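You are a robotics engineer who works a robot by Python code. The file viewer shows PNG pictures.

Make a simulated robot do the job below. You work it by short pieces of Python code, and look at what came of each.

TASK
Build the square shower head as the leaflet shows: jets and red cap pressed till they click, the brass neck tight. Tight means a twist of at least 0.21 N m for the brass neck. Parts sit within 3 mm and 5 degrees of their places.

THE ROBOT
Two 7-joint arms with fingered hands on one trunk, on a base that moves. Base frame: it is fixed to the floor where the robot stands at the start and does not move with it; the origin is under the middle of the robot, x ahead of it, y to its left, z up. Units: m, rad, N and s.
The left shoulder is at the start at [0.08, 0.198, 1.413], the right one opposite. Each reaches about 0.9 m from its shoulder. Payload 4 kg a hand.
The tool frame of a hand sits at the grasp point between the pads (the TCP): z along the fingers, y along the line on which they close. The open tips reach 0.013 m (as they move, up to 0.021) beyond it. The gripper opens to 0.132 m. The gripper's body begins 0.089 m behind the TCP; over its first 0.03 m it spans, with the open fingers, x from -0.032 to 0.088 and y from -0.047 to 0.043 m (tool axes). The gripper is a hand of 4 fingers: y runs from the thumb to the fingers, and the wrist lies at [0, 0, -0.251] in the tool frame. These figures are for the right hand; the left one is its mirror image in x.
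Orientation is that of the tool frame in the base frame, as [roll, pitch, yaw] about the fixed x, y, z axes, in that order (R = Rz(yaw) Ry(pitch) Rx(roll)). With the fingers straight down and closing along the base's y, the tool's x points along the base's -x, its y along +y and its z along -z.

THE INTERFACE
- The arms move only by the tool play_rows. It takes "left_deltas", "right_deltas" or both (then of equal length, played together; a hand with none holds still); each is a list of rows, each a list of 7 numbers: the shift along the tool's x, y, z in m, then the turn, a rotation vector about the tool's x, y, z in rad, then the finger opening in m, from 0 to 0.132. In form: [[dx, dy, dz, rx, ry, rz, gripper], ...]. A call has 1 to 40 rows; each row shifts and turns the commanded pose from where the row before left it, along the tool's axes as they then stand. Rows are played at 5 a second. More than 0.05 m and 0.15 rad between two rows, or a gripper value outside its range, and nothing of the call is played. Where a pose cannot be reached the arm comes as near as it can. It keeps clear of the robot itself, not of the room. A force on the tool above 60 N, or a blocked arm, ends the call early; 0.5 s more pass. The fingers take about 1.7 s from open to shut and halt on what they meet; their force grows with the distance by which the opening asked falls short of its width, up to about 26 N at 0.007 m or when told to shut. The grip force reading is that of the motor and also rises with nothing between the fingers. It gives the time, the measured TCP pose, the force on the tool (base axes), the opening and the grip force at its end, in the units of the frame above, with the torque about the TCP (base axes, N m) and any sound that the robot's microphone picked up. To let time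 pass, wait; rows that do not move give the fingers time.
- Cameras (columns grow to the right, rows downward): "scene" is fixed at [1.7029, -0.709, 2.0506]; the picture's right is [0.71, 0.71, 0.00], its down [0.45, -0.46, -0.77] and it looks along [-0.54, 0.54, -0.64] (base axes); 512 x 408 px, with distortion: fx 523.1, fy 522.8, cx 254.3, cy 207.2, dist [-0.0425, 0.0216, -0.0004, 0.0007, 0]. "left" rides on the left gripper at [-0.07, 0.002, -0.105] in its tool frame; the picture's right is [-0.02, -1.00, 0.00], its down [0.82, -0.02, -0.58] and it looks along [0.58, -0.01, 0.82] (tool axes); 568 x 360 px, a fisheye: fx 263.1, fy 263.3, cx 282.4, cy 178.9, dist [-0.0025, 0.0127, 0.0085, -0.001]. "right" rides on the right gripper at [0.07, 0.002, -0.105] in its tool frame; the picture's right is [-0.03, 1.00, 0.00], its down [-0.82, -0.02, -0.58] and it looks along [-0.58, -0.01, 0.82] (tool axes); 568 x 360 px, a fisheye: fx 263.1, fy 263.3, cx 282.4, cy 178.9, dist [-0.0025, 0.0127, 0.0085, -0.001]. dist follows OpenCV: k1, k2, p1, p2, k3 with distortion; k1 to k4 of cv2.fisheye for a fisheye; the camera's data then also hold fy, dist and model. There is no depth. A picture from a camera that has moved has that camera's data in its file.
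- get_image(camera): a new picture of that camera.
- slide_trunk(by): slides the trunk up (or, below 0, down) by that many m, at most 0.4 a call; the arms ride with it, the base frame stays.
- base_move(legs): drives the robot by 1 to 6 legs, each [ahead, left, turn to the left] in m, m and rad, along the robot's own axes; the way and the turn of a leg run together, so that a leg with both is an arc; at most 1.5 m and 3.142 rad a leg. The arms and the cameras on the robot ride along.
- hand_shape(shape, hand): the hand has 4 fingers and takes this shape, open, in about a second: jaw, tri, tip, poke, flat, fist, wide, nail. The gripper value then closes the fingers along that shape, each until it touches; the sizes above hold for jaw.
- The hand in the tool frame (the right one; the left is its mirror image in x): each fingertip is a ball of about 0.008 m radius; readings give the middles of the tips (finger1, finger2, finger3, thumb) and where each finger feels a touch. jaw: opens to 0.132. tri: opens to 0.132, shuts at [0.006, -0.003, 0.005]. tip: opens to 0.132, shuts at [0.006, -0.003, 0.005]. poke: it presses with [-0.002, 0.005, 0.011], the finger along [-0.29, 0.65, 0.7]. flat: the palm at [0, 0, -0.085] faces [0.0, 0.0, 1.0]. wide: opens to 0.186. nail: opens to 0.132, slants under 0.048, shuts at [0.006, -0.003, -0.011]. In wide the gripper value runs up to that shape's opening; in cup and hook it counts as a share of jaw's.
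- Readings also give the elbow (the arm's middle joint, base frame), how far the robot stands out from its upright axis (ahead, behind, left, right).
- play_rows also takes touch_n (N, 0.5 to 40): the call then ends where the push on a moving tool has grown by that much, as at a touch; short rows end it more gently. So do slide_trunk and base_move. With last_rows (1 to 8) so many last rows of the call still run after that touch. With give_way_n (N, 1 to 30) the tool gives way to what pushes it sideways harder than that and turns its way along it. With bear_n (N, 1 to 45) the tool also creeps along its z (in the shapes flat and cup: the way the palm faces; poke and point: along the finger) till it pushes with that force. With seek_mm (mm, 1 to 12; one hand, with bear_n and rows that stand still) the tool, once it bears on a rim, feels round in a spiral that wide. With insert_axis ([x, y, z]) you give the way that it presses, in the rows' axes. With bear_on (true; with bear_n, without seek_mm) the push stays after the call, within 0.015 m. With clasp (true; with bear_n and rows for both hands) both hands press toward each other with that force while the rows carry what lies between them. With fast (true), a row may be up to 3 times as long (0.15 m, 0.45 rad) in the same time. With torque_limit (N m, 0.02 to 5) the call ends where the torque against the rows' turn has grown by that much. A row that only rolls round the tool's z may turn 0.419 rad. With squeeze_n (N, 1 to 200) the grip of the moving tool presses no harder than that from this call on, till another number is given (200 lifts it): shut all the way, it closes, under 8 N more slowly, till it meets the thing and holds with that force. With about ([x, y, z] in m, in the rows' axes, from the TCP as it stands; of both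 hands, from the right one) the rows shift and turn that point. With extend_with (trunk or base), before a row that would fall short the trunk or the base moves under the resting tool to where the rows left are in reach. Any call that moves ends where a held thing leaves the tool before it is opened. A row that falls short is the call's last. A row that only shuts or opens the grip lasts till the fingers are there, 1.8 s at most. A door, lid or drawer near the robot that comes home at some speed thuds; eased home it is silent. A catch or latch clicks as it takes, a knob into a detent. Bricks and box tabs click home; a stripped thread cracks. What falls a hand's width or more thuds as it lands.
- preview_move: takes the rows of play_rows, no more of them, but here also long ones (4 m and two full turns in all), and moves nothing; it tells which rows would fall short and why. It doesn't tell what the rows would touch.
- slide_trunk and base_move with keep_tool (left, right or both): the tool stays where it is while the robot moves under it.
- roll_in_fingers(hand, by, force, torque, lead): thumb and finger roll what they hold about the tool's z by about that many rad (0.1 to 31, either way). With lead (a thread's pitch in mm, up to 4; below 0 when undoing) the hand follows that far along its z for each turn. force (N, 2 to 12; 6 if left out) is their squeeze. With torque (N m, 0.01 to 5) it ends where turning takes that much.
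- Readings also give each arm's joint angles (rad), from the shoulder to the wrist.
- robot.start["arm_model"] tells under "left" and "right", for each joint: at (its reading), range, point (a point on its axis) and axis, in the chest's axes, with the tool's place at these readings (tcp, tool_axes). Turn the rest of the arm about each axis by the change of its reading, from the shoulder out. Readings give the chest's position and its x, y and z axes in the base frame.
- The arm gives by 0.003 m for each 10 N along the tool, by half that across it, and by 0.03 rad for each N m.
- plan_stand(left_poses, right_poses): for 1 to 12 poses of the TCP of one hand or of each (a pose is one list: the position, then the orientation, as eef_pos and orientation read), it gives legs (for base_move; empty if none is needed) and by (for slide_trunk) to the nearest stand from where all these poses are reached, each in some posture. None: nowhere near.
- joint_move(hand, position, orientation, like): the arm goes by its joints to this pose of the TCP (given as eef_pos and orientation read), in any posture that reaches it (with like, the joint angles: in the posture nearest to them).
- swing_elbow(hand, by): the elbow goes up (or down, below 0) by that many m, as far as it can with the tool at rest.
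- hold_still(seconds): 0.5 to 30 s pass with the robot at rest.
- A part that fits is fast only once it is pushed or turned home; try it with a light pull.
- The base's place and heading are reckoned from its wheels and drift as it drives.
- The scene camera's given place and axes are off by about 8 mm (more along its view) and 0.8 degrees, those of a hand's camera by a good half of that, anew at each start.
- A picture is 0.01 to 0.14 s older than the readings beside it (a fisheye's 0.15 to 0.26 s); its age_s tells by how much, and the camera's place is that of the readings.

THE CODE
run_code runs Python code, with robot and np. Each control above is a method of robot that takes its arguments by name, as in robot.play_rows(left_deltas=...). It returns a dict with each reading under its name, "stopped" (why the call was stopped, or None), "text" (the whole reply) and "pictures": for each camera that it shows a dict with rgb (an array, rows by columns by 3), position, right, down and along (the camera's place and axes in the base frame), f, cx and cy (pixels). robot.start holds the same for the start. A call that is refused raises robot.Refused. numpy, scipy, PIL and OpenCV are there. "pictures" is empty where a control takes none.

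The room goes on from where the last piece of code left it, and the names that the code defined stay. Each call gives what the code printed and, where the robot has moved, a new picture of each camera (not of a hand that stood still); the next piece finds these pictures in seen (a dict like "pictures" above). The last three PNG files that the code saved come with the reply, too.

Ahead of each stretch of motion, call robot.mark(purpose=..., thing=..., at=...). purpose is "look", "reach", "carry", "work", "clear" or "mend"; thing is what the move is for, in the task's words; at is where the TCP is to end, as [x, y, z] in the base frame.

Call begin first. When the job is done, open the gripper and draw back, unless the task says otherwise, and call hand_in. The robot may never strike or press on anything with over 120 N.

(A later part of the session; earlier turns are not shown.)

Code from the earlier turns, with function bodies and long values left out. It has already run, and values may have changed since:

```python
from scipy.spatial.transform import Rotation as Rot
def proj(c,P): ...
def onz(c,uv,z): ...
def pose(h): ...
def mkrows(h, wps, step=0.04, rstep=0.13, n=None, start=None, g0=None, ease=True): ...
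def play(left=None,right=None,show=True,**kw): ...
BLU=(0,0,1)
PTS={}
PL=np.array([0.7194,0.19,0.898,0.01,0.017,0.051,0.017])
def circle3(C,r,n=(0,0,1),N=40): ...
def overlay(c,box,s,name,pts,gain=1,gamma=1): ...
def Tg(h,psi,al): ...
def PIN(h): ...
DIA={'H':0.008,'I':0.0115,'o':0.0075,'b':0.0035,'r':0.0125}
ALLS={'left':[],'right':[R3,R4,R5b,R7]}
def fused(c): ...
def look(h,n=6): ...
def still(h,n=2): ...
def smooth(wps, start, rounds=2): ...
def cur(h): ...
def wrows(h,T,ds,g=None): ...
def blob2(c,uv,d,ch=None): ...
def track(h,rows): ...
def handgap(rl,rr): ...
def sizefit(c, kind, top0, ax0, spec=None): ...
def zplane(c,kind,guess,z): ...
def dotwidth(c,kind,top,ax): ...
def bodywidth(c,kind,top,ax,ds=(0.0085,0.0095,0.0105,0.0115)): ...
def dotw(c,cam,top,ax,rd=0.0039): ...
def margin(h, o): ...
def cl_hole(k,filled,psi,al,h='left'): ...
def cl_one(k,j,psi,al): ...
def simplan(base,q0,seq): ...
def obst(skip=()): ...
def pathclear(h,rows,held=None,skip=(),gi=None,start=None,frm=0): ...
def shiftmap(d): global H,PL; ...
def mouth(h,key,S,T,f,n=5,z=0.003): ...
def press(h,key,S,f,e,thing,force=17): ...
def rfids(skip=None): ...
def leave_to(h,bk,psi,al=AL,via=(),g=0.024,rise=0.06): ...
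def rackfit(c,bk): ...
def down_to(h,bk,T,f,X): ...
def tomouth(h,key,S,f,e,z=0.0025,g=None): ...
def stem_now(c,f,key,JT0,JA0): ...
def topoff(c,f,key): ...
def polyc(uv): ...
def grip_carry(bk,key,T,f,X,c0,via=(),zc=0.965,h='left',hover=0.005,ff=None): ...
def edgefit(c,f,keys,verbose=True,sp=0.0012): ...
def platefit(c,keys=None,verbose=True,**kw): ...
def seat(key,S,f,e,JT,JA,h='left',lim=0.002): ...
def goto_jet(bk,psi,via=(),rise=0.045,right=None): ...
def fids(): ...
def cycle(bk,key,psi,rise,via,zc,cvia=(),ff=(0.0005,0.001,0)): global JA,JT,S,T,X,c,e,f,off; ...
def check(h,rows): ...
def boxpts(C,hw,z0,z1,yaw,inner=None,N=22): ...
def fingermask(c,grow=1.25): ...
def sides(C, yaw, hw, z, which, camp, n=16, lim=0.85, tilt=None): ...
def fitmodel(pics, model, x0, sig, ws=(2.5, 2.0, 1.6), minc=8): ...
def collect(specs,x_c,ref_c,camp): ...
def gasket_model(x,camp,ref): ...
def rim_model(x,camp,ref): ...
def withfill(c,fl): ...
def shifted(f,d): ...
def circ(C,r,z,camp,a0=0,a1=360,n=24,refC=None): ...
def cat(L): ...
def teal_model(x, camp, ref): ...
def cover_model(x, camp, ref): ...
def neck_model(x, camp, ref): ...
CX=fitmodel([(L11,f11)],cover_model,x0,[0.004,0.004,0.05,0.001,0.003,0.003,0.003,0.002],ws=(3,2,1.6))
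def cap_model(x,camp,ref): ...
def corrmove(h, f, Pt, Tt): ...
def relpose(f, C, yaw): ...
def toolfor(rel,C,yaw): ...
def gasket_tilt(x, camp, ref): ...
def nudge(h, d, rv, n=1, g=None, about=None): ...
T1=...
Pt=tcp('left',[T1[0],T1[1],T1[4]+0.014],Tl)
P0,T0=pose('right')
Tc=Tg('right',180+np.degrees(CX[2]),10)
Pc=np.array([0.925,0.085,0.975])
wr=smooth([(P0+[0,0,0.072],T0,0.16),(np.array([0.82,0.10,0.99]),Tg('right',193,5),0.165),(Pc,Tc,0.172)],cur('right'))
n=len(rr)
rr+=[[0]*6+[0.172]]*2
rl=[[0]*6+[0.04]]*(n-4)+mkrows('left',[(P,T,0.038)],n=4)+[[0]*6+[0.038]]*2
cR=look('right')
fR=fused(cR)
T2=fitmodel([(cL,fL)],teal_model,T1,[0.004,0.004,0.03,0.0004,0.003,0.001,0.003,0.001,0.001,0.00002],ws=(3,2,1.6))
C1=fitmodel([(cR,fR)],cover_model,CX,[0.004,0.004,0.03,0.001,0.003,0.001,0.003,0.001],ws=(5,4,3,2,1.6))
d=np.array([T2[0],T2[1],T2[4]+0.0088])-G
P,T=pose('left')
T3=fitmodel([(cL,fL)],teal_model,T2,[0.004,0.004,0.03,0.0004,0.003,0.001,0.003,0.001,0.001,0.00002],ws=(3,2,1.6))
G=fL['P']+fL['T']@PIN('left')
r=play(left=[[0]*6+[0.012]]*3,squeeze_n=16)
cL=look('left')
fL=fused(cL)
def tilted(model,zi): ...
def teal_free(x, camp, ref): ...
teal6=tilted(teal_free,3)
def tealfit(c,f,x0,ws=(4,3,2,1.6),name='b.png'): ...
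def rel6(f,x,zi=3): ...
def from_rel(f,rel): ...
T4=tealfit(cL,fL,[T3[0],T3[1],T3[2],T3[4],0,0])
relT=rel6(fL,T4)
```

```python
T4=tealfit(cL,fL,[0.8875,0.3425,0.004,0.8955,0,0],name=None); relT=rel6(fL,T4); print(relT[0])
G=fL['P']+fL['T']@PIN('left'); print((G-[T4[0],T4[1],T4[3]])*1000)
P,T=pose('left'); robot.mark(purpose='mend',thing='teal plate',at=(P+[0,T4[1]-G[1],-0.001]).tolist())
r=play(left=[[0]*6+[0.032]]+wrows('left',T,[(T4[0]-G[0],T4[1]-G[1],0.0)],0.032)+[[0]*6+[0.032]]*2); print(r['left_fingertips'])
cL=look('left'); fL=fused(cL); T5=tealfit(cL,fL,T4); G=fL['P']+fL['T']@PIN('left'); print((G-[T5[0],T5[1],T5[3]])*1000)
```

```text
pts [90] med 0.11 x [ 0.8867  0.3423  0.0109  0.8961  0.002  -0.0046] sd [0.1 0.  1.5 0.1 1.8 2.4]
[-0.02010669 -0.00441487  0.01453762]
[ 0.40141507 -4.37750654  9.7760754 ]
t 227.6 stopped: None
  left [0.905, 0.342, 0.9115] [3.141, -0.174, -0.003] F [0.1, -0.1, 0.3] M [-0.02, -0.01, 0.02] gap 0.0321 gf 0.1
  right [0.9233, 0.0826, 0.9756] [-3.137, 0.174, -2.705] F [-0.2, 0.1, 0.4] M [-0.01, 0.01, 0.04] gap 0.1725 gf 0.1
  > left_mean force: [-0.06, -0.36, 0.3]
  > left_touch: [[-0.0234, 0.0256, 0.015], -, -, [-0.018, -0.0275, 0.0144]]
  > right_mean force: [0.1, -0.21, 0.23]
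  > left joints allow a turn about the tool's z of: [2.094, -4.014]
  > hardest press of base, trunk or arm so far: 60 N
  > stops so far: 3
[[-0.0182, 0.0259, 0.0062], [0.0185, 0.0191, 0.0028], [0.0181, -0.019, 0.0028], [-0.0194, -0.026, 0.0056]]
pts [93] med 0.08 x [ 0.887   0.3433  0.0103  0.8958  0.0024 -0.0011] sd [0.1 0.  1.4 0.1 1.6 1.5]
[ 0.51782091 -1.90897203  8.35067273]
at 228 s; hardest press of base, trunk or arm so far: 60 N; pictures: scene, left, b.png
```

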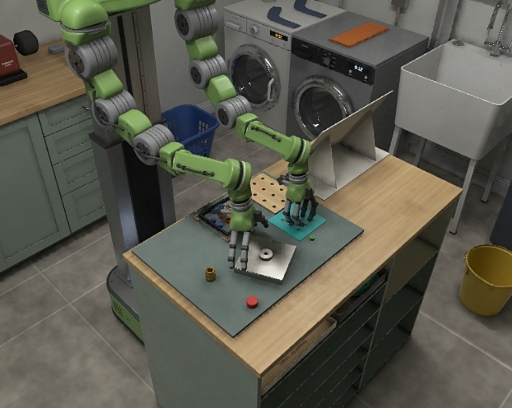

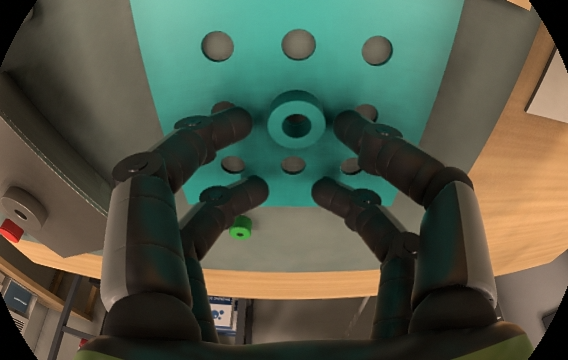

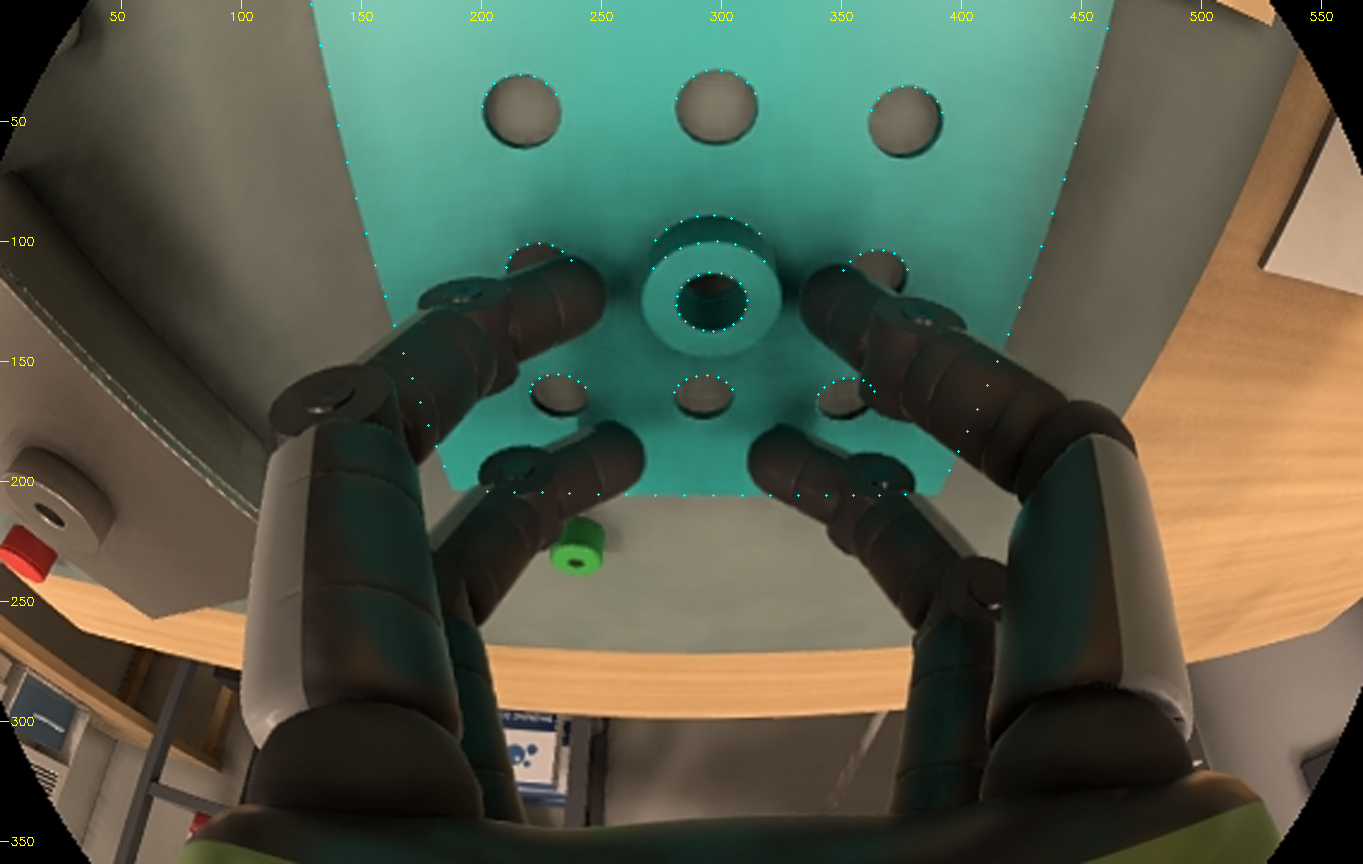

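```python
P,T=pose('left'); robot.mark(purpose='mend',thing='teal plate',at=(P+[0,0.0012,0.0015]).tolist())
r=play(left=wrows('left',T,[(-0.0003,0.0012,0.0015)],0.032)+[[0]*6+[0.0275]]*3); print(r['left_fingertips'])
cL=look('left'); fL=fused(cL); T5=tealfit(cL,fL,T5); G=fL['P']+fL['T']@PIN('left'); print((G-[T5[0],T5[1],T5[3]])*1000)
```

```text
t 229.1 stopped: None
  left [0.9039, 0.3426, 0.9127] [3.141, -0.176, -0.003] F [-0.8, -0.3, 0.7] M [-0.01, -0.02, -0.01] gap 0.0295 gf 6.5
  right [0.9233, 0.0826, 0.9756] [-3.137, 0.174, -2.705] F [-0.2, 0.4, 0.4] M [0.01, 0.01, -0.01] gap 0.1725 gf 0.1
  > left_mean force: [0.32, -0.01, -0.02]
  > left_touch: [[-0.0217, 0.0264, 0.0154], -, -, [-0.0206, -0.0282, 0.0142]]
  > right_mean force: [-0.21, 0.21, -0.06]
  > left joints allow a turn about the tool's z of: [2.094, -4.014]
  > hardest press of base, trunk or arm so far: 60 N
  > stops so far: 3
[[-0.0182, 0.0273, 0.0061], [0.0176, 0.0157, 0.003], [0.0175, -0.0147, 0.0039], [-0.0192, -0.0247, 0.0056]]
pts [92] med 0.1 x [ 0.8864  0.3448  0.0093  0.8958  0.0034 -0.0028] sd [0.1 0.  1.4 0.1 1.8 1.7]
[ 0.45698121 -1.50375596  8.64878795]
at 229 s; hardest press of base, trunk or arm so far: 60 N; pictures: scene, b.png
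```

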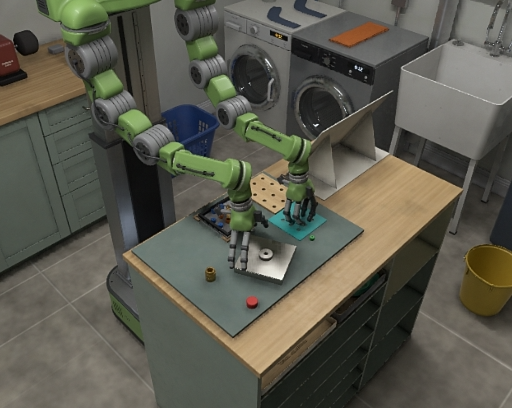

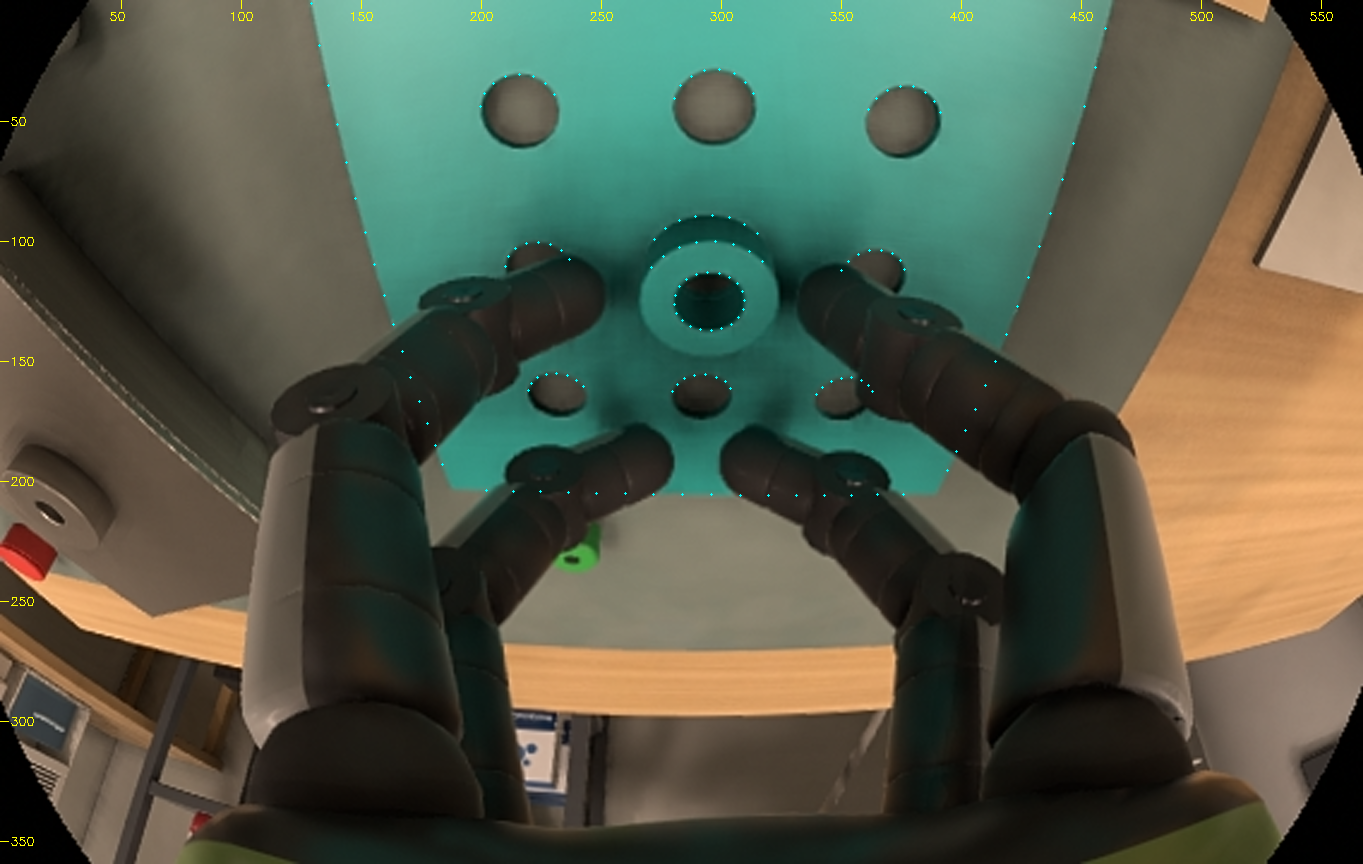

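```python
P,T=pose('left'); robot.mark(purpose='mend',thing='teal plate',at=(P+[0,0.001,0.004]).tolist())
r=play(left=[[0]*6+[0.040]]+wrows('left',T,[(0,0,0.0045),(-0.0003,0.001,0)],0.040)+[[0]*6+[0.029]]*3); print(r['left_fingertips'])
cL=look('left'); fL=fused(cL); T5=tealfit(cL,fL,T5); G=fL['P']+fL['T']@PIN('left'); print((G-[T5[0],T5[1],T5[3]])*1000)
```

```text
t 231.5 stopped: None
  left [0.9042, 0.3444, 0.9187] [3.141, -0.174, -0.003] F [-0.6, -0.2, -0.2] M [-0.01, -0.03, 0.0] gap 0.0283 gf 0.1
  right [0.9232, 0.0826, 0.9756] [-3.137, 0.174, -2.705] F [0.3, 0.4, -0.2] M [0.02, -0.01, -0.01] gap 0.1725 gf 0.0
  > left_mean force: [0.03, 0.22, -0.12]
  > right_mean force: [-0.21, 0.02, 0.33]
  > left joints allow a turn about the tool's z of: [2.094, -4.014]
  > hardest press of base, trunk or arm so far: 60 N
  > stops so far: 3
[[-0.0179, 0.0222, 0.0048], [0.0181, 0.0223, 0.0044], [0.0176, -0.0222, 0.0046], [-0.0187, -0.0223, 0.0054]]
pts [102] med 0.07 x [ 0.887   0.346   0.0065  0.8955  0.0018 -0.0012] sd [0.  0.  1.3 0.1 1.8 1.7]
[ 0.43157629 -1.212979   14.49278231]
at 232 s; hardest press of base, trunk or arm so far: 60 N; pictures: scene, left, b.png
```

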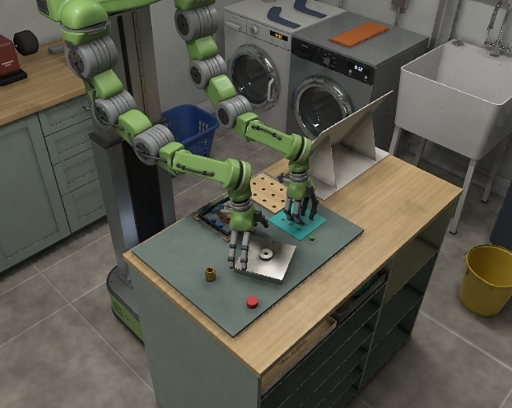

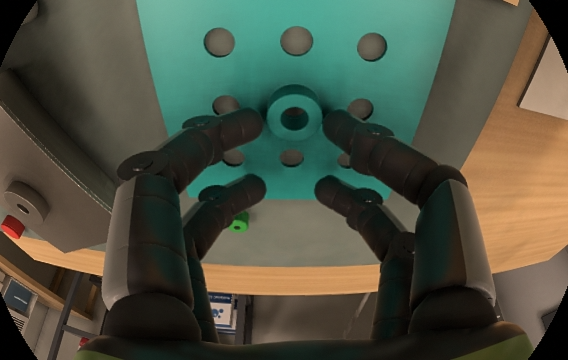

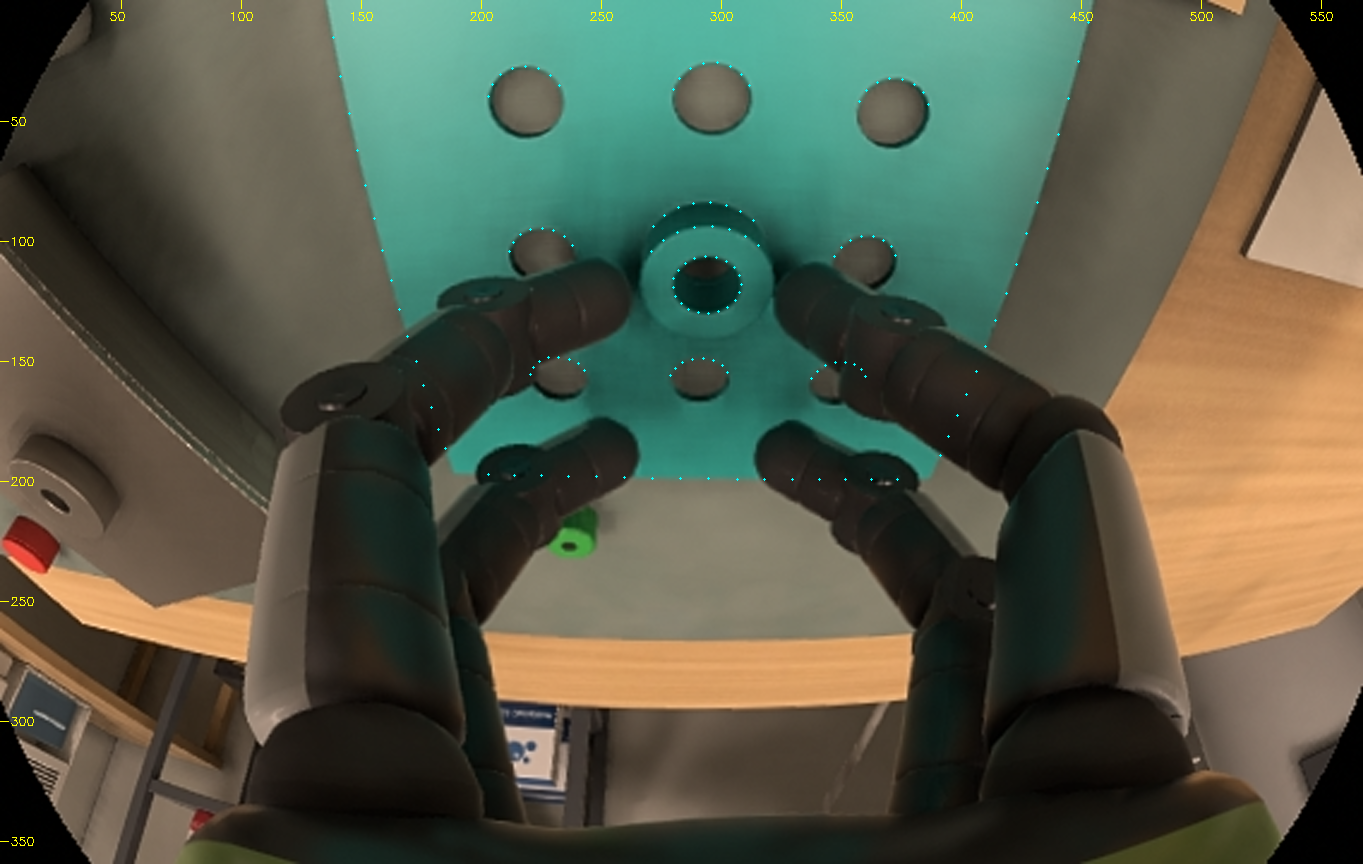

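```python
P,T=pose('left'); robot.mark(purpose='reach',thing='teal plate',at=(P+[0,0.0008,-0.0048]).tolist())
r=play(left=wrows('left',T,[(-0.0003,0.0008,-0.002),(0,0,-0.0015),(0,0,-0.0012)])+still('left',1),touch_n=2.5,show=False); print(r['stopped'],r['left_eef_pos'],r.get('left_touch'))
cL=look('left'); fL=fused(cL); T5=tealfit(cL,fL,T5,name=None); G=fL['P']+fL['T']@PIN('left'); e=(G-[T5[0],T5[1],T5[3]])*1000; print(e)
if 8.8<e[2]<10.4:
    r=play(left=[[0]*6+[0.014]]*3,squeeze_n=16); print(r['left_fingertips'])
    cL=look('left'); fL=fused(cL); T6=tealfit(cL,fL,T5); relT=rel6(fL,T6); print(relT[0])
```

```text
None [0.9036, 0.3443, 0.9137] None
pts [99] med 0.09 x [ 8.857e-01  3.449e-01  5.200e-03  8.951e-01  4.000e-04 -8.000e-04] sd [0.  0.  1.4 0.1 1.7 1.6]
[ 0.67508664 -0.46389025 10.20252306]
t 234.0 stopped: None
  left [0.9037, 0.3443, 0.9139] [3.141, -0.176, -0.003] F [0.7, 0.3, 0.4] M [0.0, -0.03, 0.02] gap 0.0176 gf 6.4
  right [0.9233, 0.0825, 0.9756] [-3.137, 0.174, -2.705] F [0.2, 0.1, 0.0] M [-0.01, 0.0, -0.01] gap 0.1725 gf 0.1
  > left_mean force: [0.34, -0.33, -0.11]
  > left_touch: [[-0.0204, 0.0139, 0.004], -, -, [-0.0208, -0.0126, 0.0049]]
  > right_mean force: [0.28, -0.05, 0.11]
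  > left joints allow a turn about the tool's z of: [2.094, -4.014]
  > hardest press of base, trunk or arm so far: 60 N
  > stops so far: 3
[[-0.0186, 0.0192, 0.0052], [0.018, 0.0069, 0.0016], [0.0178, -0.0073, 0.002], [-0.0187, -0.0166, 0.005]]
pts [95] med 0.08 x [ 0.8844  0.3446  0.0045  0.8955  0.001  -0.0058] sd [0.  0.  1.4 0.1 1.7 2.7]
[-0.02174518 -0.00014729  0.01442483]
at 234 s; hardest press of base, trunk or arm so far: 60 N; pictures: scene, left, b.png
```

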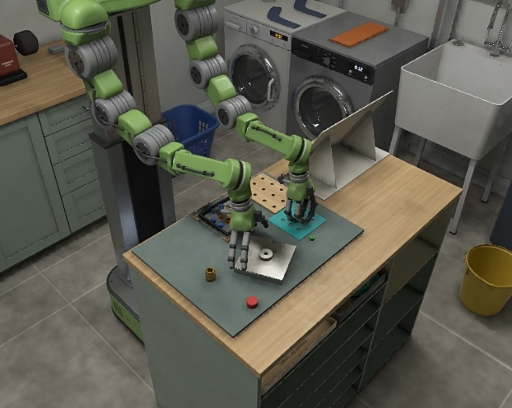

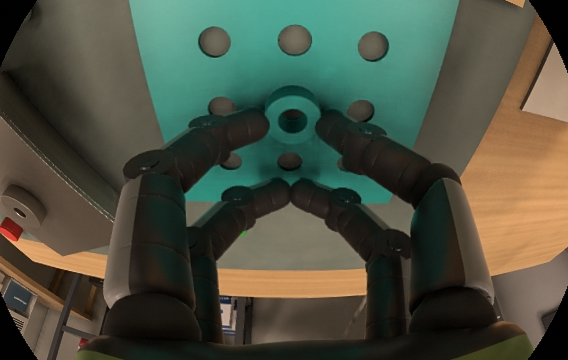

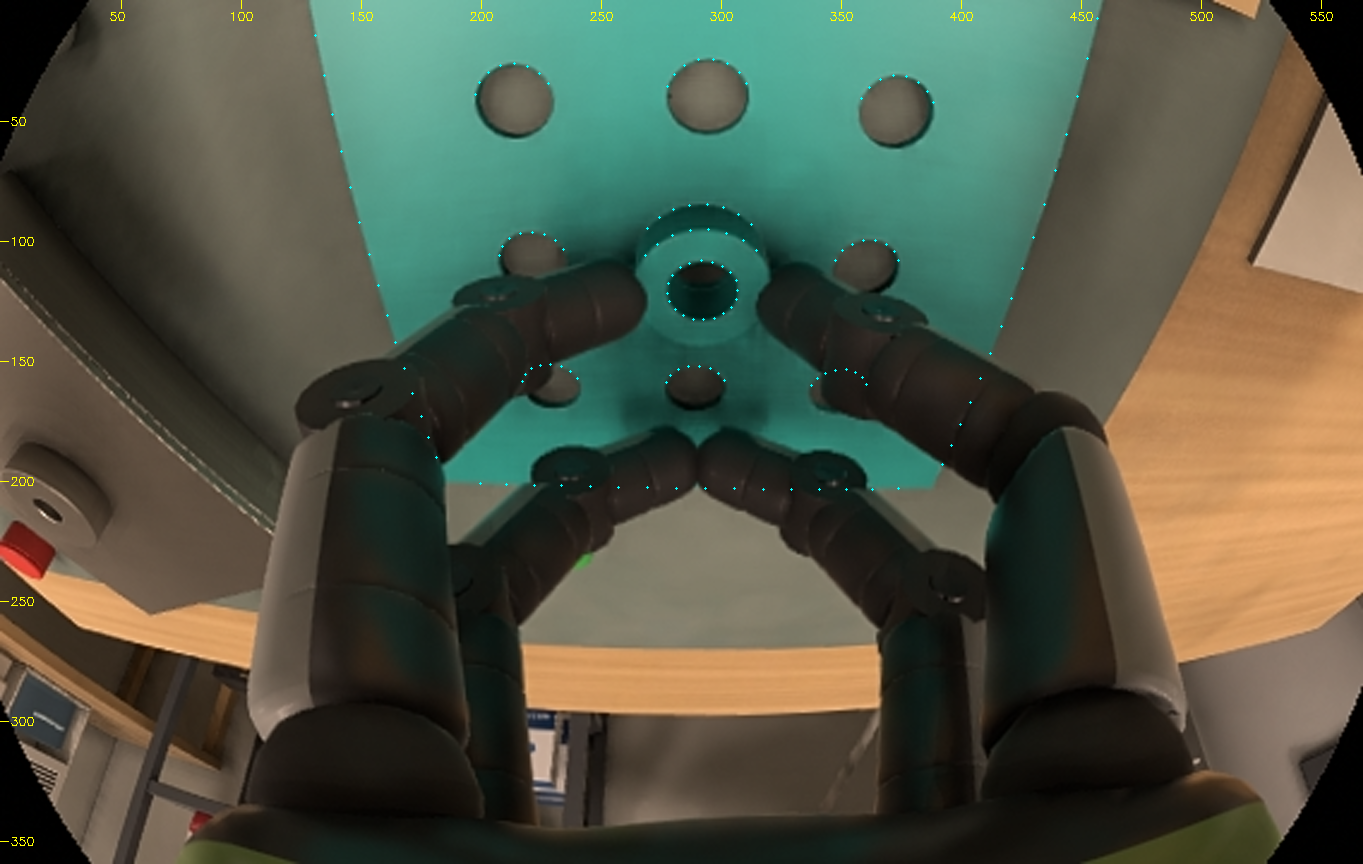

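```python
# how the rack sits relative to the face plate, from the last picture over the gasket
c_=ALLS['right'][-2]; f_=platefit(c_,fids(),verbose=False)
for k in ['r11','r12','r21','r22','r31','r32','r13','r23']:
    uv=proj(f_,PTS[k])[0]; cen,ex,d=polyc(proj(f_,circle3(PTS[k],DIA['r']/2))); b=blob2(c_,cen,d,None)
    if b is not None: print(k,((onz(f_,[b[0]-(cen-uv)],PTS[k][2])[0]-PTS[k])*1000).round(1),round(b[1]/ex,2))
P0,T0=pose('left'); Pe,Te=toolfor(relT,[0.7155,0.1866,0.957],0.003)
up=0.972-T6[3]; g=0.010
w=smooth([(P0+[0,0,0.035],T0,g),(P0+[-0.04,-0.003,up],T0,g),(np.array([0.765,0.30,P0[2]+up]),Te,g),(np.r_[Pe[:2],P0[2]+up-0.002],Te,g),(Pe,Te,g)],(P0+[0,0,0.008],T0,g))
rl=[[0]*6+[g]]+wrows('left',T0,[(0,0,0.008)],g)+mkrows('left',w,step=0.025,start=(P0+[0,0,0.008],T0),g0=g)+[[0]*6+[g]]*2
print(check('left',rl),handgap(rl,still('right',len(rl)))); print([np.round(p+t@relT[0],3).tolist() for p,t,_ in track('left',rl)])
```

```text
r11 [-0.6 -0.3  0. ] 1.07
r21 [-0.4 -0.4  0. ] 1.06
r22 [-0.3  0.1  0. ] 1.05
r32 [0.1 0.2 0. ] 1.03
18 rows; every row is in reach | q end [-0.54 -0.23  0.89  1.31  0.75 -2.3  -0.22] nearest link point [0.042 0.206] max|q6| 2.36 err 0.0000
True [0.08 0.08 0.08 0.08 0.08 0.08 0.08 0.08 0.09 0.08 0.08 0.07 0.07 0.07
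 0.08 0.08 0.08 0.08]
[[0.885, 0.344, 0.896], [0.885, 0.344, 0.904], [0.884, 0.344, 0.915], [0.875, 0.344, 0.937], [0.861, 0.342, 0.955], [0.841, 0.338, 0.966], [0.819, 0.331, 0.972], [0.798, 0.322, 0.972], [0.776, 0.313, 0.972], [0.757, 0.299, 0.972], [0.743, 0.281, 0.972], [0.735, 0.259, 0.972], [0.729, 0.236, 0.971], [0.723, 0.214, 0.971], [0.717, 0.192, 0.966], [0.716, 0.187, 0.957], [0.716, 0.187, 0.957], [0.716, 0.187, 0.957]]
at 234 s; hardest press of base, trunk or arm so far: 60 N; pictures: scene
```

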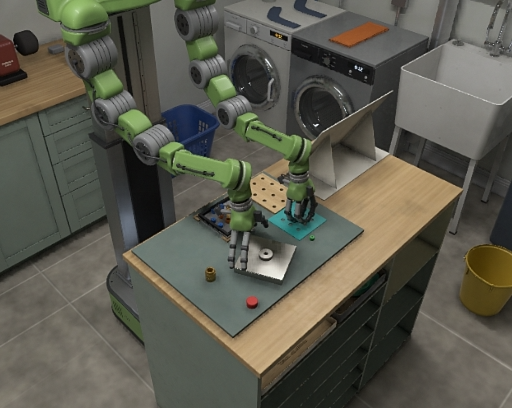

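```python
robot.mark(purpose='carry',thing='teal plate',at=Pe.tolist())
r=play(left=rl); print(r['left_fingertips'])
cL=look('left'); fL=fused(cL)
try: fP=platefit(cL,rfids()); print(fP['P']-fL['P'])
except Exception as e: print(e); fP=fL
T7=tealfit(cL,fP,from_rel(fP,relT),name=None); relT2=rel6(fP,T7); print(relT2[0],relT[0])
overlay(cL,(0,0,568,360),2.4,'b.png',np.vstack([proj(fP,teal6(T7,fP['position'],T7)[0]),proj(fP,[PTS[k] for k in rfids()])]))
overlay(cL,(250,75,335,155),12,'a.png',proj(fP,circle3([PL[0],PL[1],0.9486],0.005)),gamma=0.6)
```

```text
t 237.8 stopped: None
  left [0.7339, 0.1887, 0.9742] [3.139, -0.17, -0.003] F [-0.3, 0.3, -0.2] M [-0.04, -0.03, -0.03] gap 0.0165 gf 16.5
  right [0.9232, 0.0824, 0.9757] [-3.137, 0.174, -2.705] F [0.2, 0.1, 0.7] M [0.0, 0.0, -0.02] gap 0.1725 gf 0.1
  > left_mean force: [0.26, -0.42, -0.56]
  > left_touch: [[-0.02, 0.0131, 0.0042], -, -, [-0.0202, -0.0115, 0.005]]
  > right_mean force: [0.09, -0.18, -0.54]
  > left joints allow a turn about the tool's z of: [2.967, -3.316]
  > hardest press of base, trunk or arm so far: 60 N
  > stops so far: 3
[[-0.018, 0.0174, 0.0056], [0.0187, 0.0065, 0.0018], [0.0183, -0.0046, 0.0016], [-0.0188, -0.0163, 0.0049]]
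edgefit {'r11': 28, 'r12': 26, 'r21': 28, 'r22': 28, 'r23': 28, 'r31': 28, 'r32': 28, 'r33': 28, 'r41': 22, 'r42': 28, 'r43': 28} med 0.07 shift [-0.5 -0.3 -0.3 -1.9  3.1 -1.7] size [-0.     0.     0.     0.     0.074]
[-0.00045913 -0.00032705 -0.00029854]
pts [97] med 0.14 x [ 0.7131  0.1877 -0.0012  0.9565 -0.0104 -0.0103] sd [0.1 0.  1.6 0.1 1.8 2.8]
[-0.02278169  0.00025761  0.01418347] [-0.02174518 -0.00014729  0.01442483]
at 238 s; hardest press of base, trunk or arm so far: 60 N; pictures: scene, left, b.png, a.png
```

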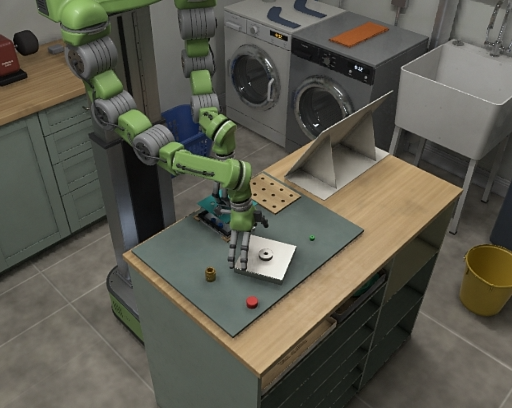

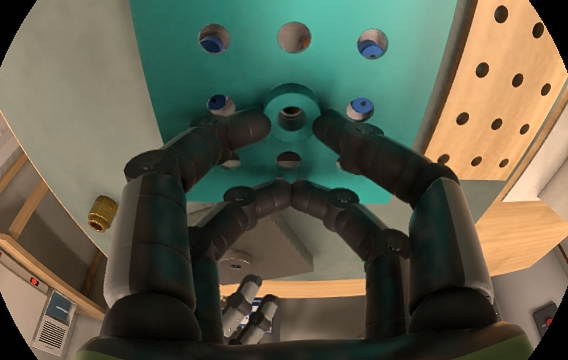

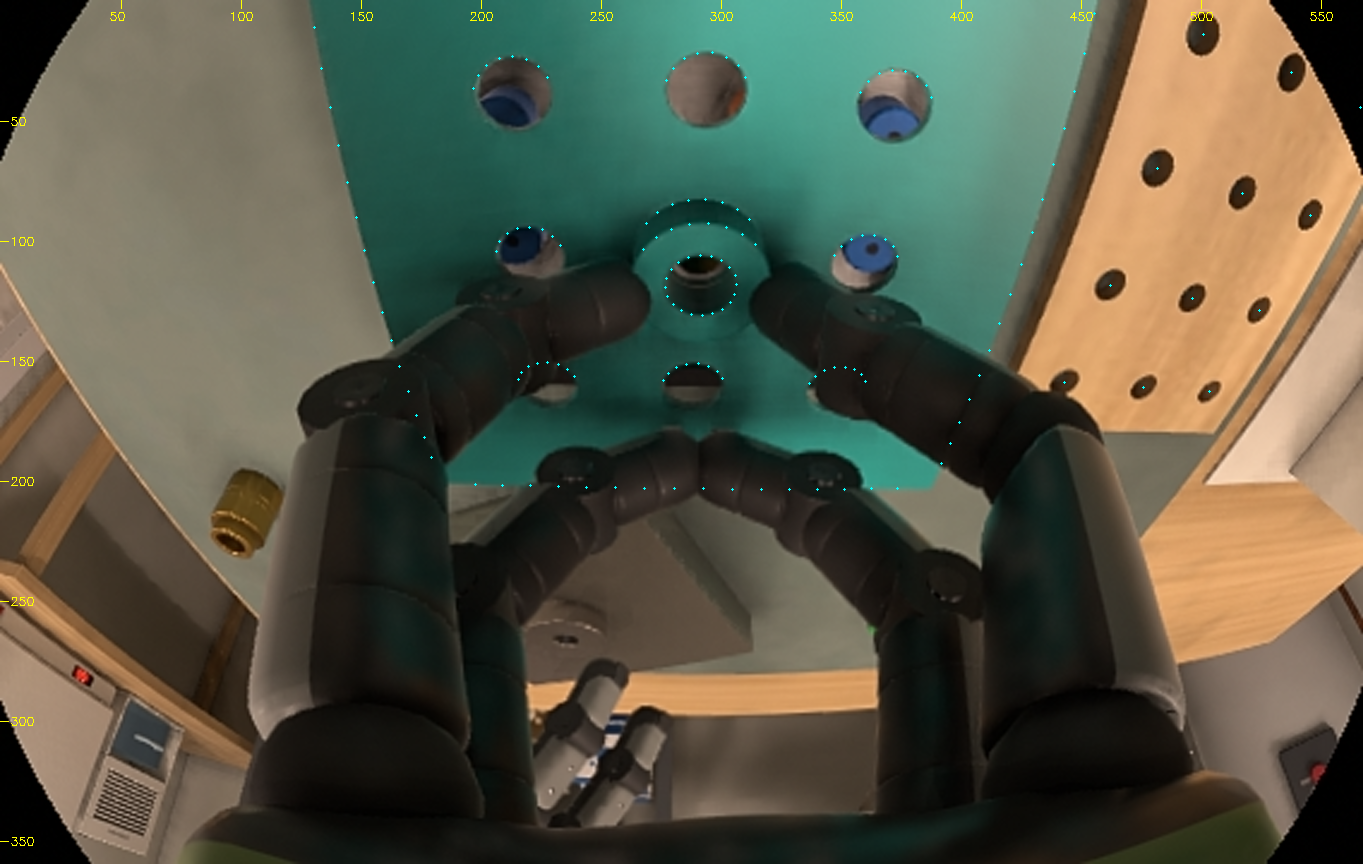

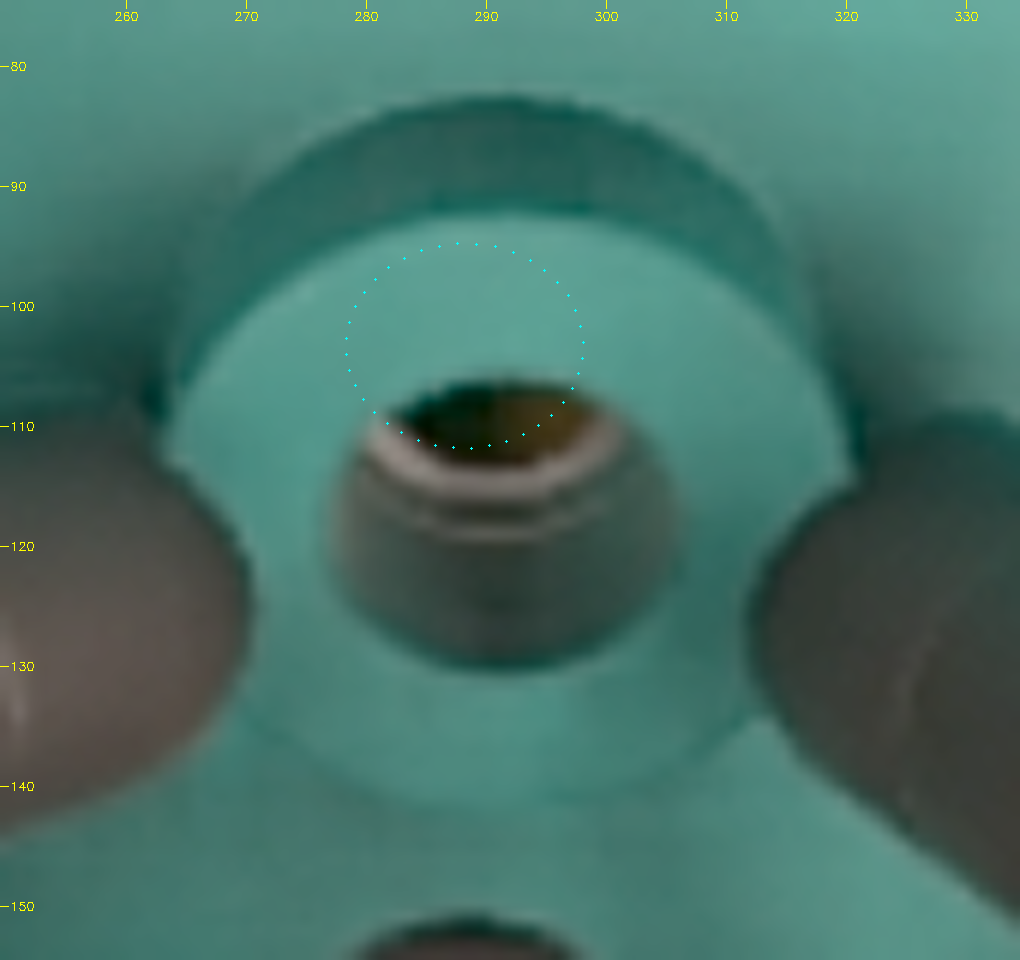

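```python
def stud_model(x,camp,ref): return cat([circ(x[:2],x[2],x[3],camp,0,360,28,ref),circ(x[:2],x[4],PL[2],camp,-60,60,8,ref)])
pics=[(c,platefit(c,fids(),verbose=False)) for c in ALLS['right'][-4:-1]]
SX=fitmodel(pics,stud_model,np.array([PL[0],PL[1],0.005,0.9486,0.005]),[0.001,0.001,0.001,0.002,0.001],ws=(2.5,2,1.6))
c_,f_=pics[1]; overlay(c_,(255,135,315,235),9,'a.png',proj(f_,stud_model(SX,f_['position'],SX)[0]),gamma=0.7)
for k in('bH292','bH67'):
    uv=proj(fP,PTS[k])[0]; b=blob2(cL,uv,7,BLU); print(k,uv.round(1),b, None if b is None else ((onz(fP,[b[0]],PTS[k][2])[0]-PTS[k])*1000).round(1))
overlay(cL,(335,85,385,130),12,'b.png',proj(fP,[PTS['bH67']]),gamma=0.7)
overlay(cL,(195,80,245,125),12,'c.png',proj(fP,[PTS['bH292']]),gamma=0.5)
print(onz(fP,[(290.2,113.3)],SX[3]),onz(fP,[(282,109.5),(298.6,109.3)],SX[3]))
```

```text
pts [36, 34, 36] med 0.08 x [0.7153 0.1865 0.0049 0.9501 0.0052] sd [0.2 0.  0.  0.2 0.2]
bH292 [211.2  99.2] None None
bH67 [361.8 102.5] (array([363.0162037, 103.2183642]), np.float64(4.787307364817193)) [0.5 1.  0. ]
[[0.72045121 0.18774955 0.95005002]] [[0.71828682 0.18350269 0.95005002]
 [0.71791549 0.19193042 0.95005002]]
at 238 s; hardest press of base, trunk or arm so far: 60 N; pictures: a.png, b.png, c.png
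```

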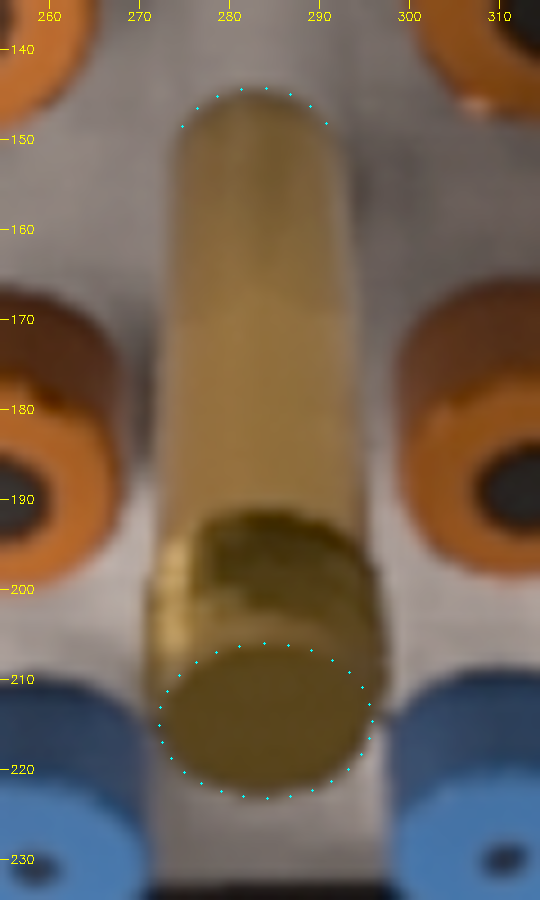

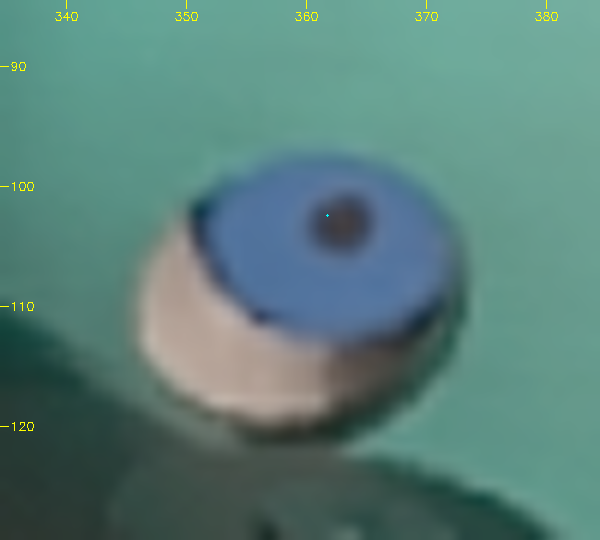

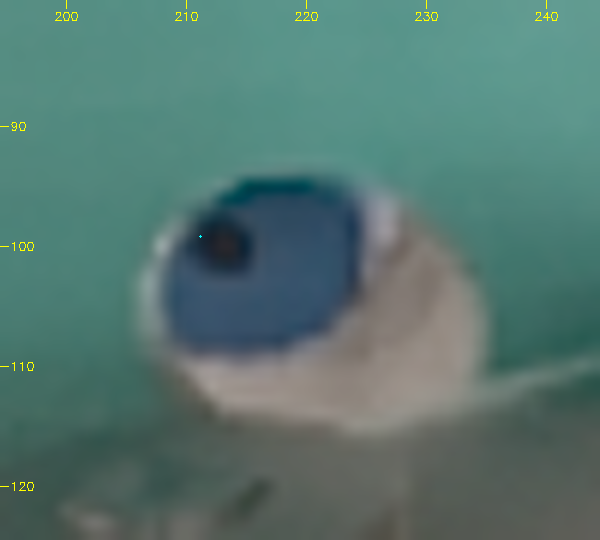

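```python
rows,T=nudge('left',[0.7157-T7[0],0.1877-T7[1],-0.001],[0.008,0.007,0.003-T7[2]],n=1,about=[T7[0],T7[1],T7[3]])
rows+=wrows('left',T,[(0,0,-0.0015)]*2+[(0,0,-0.002)]*2+[(0,0,-0.005)]*6+[(0,0,-0.002)])+still('left',2)
robot.mark(purpose='carry',thing='teal plate',at=(pose('left')[0]+[0.0026,0,-0.04]).tolist())
r=play(left=rows,touch_n=2.5)
cL=look('left'); fL=fused(cL); fP=platefit(cL,rfids())
T8=tealfit(cL,fP,from_rel(fP,relT2),name=None); relT3=rel6(fP,T8); print(relT3[0])
overlay(cL,(0,0,568,360),2.4,'b.png',np.vstack([proj(fP,[PTS[k] for k in rfids()]),proj(fP,circle3([0.7157,0.1877,0.95],0.005))]))
```

```text
t 240.8 stopped: None
  left [0.7374, 0.1871, 0.9349] [-3.139, -0.163, -0.005] F [0.2, 0.0, -0.2] M [0.03, -0.02, -0.01] gap 0.0165 gf 15.6
  right [0.9232, 0.0822, 0.9756] [-3.137, 0.174, -2.705] F [0.3, -0.2, -0.1] M [0.0, -0.03, -0.01] gap 0.1725 gf 0.2
  > left_mean force: [0.11, 0.29, -0.88]
  > left_touch: [[-0.0201, 0.0139, 0.0053], -, -, [-0.0197, -0.011, 0.0043]]
  > right_mean force: [0.14, 0.01, -0.09]
  > left joints allow a turn about the tool's z of: [2.793, -3.316]
  > hardest press of base, trunk or arm so far: 60 N
  > stops so far: 3
edgefit {'r11': 18, 'r21': 28, 'r22': 28, 'r31': 28, 'r32': 28, 'r33': 28, 'r41': 16, 'r42': 28, 'r43': 28} med 0.07 shift [-1.3 -0.1  0.4 -2.1  2.2 -1.1] size [-0.     0.     0.     0.     0.074]
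pts [93] med 0.13 x [ 7.160e-01  1.868e-01 -4.000e-04  9.183e-01 -1.010e-02 -1.910e-02] sd [0.1 0.  1.5 0.1 1.9 4.1]
[-2.28895970e-02  6.61010419e-05  1.40644004e-02]
at 241 s; hardest press of base, trunk or arm so far: 60 N; pictures: scene, left, b.png
```

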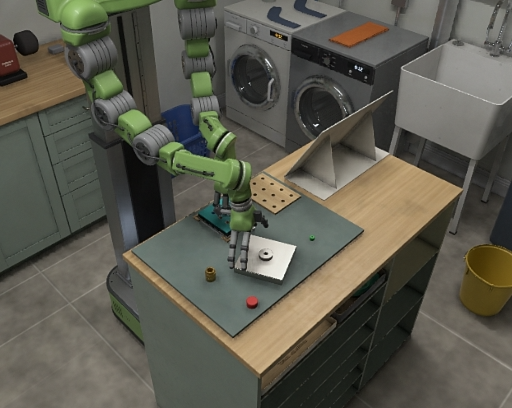

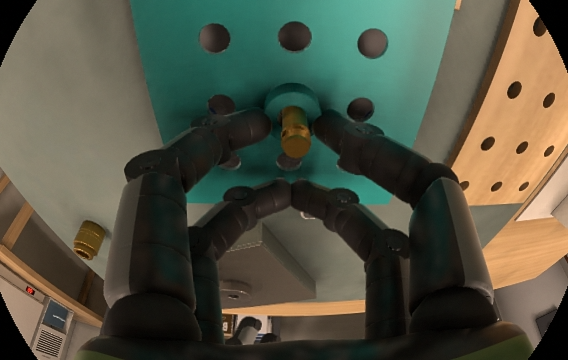

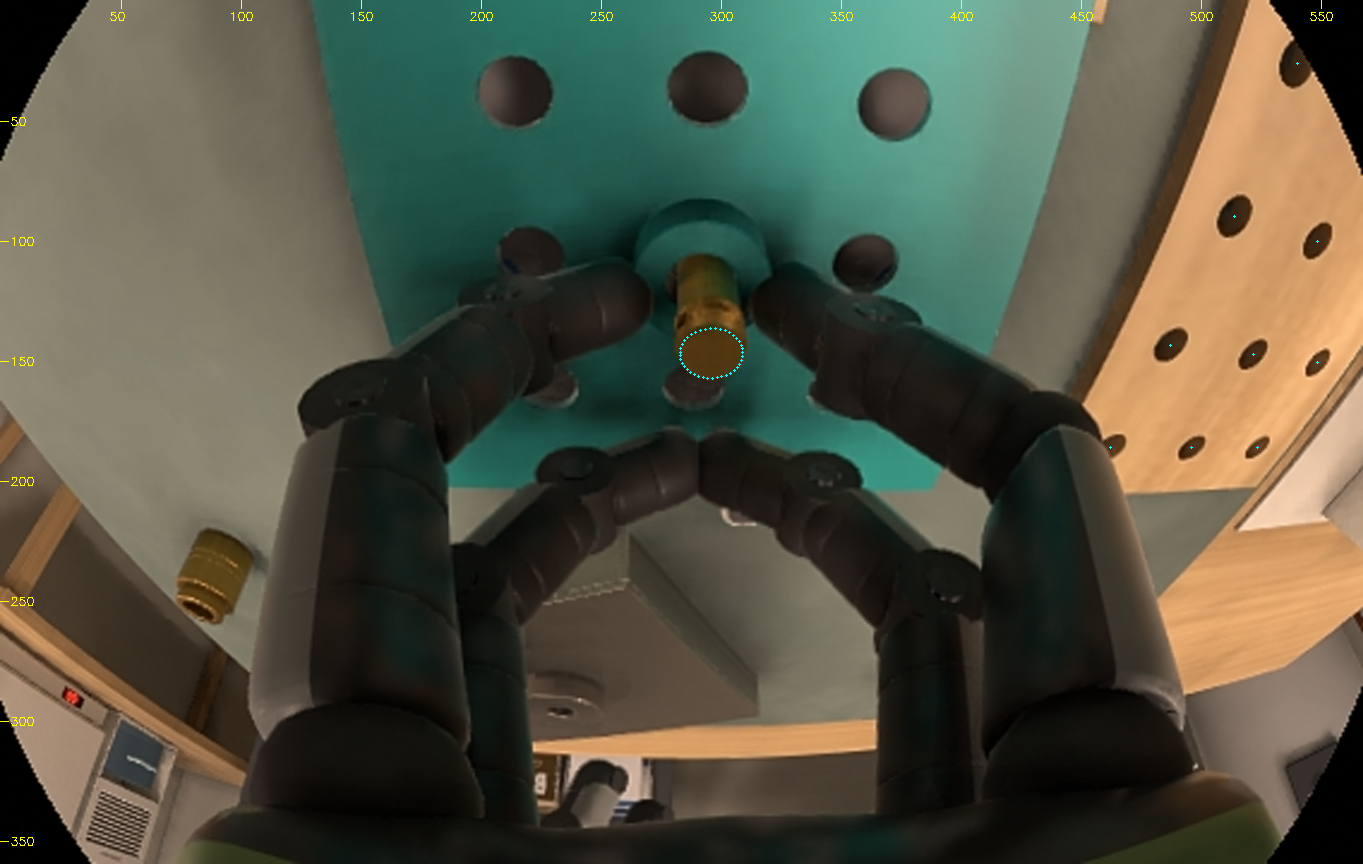

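```python
rows,T=nudge('left',[-0.0003,0.0011,-0.0015],[0.003,0.004,0.004],n=1,about=[T8[0],T8[1],T8[3]])
rows+=wrows('left',T,[(0,0,-0.001)]*8)
robot.mark(purpose='carry',thing='teal plate',at=(pose('left')[0]+[0,0.001,-0.0055]).tolist())
r=play(left=rows,touch_n=2.5)
cL=look('left'); fL=fused(cL); fP=platefit(cL,rfids())
T9=tealfit(cL,fP,from_rel(fP,relT3),name=None)
def top_model(x,camp,ref): return circ(x[:2],0.0049,0.950,camp,0,360,28,ref)
SXl=fitmodel([(cL,fP)],top_model,np.array([0.7157,0.1878]),[0.002,0.002])
overlay(cL,(250,75,335,175),9,'a.png',np.vstack([proj(fP,top_model(SXl,fP['position'],SXl)[0]),proj(fP,teal6(T9,fP['position'],T9)[0])]),gamma=0.6)
```

```text
t 242.7 stopped: stopped in row 7 (left hand): the force on the tool changed by as much as was asked; the commanded pose now lies on the row's line, as far along as the tool got
  left [0.7376, 0.1875, 0.9312] [-3.131, -0.155, 0.005] F [1.1, -0.4, 0.9] M [-0.02, 0.02, 0.03] gap 0.0166 gf 15.8
  right [0.9232, 0.0821, 0.9756] [-3.137, 0.174, -2.705] F [-0.2, -0.3, -0.6] M [0.01, -0.01, -0.03] gap 0.1725 gf 0.1
  > left_touch: [[-0.0201, 0.0126, 0.0035], -, -, [-0.0195, -0.0107, 0.0047]]
  > left joints allow a turn about the tool's z of: [2.793, -3.316]
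  > hardest press of base, trunk or arm so far: 60 N
  > stops so far: 3
  > stopped in row 7 (left hand): the force on the tool changed by as much as was asked; the commanded pose now lies on the row's line, as far along as the tool got
edgefit {'r11': 17, 'r21': 28, 'r22': 28, 'r31': 28, 'r32': 28, 'r33': 28, 'r41': 15, 'r42': 28, 'r43': 28} med 0.06 shift [-0.4 -0.5  0.2 -3.3  2.2 -2.7] size [0.    0.    0.    0.    0.076]
pts [92] med 0.14 x [ 0.7158  0.1876  0.0072  0.9137 -0.0022  0.0011] sd [0.  0.1 1.3 0.1 1.9 4. ]
pts [27] med 0.13 x [0.7159 0.1877] sd [0.1 0.1]
at 243 s; hardest press of base, trunk or arm so far: 60 N; pictures: scene, left, a.png
```

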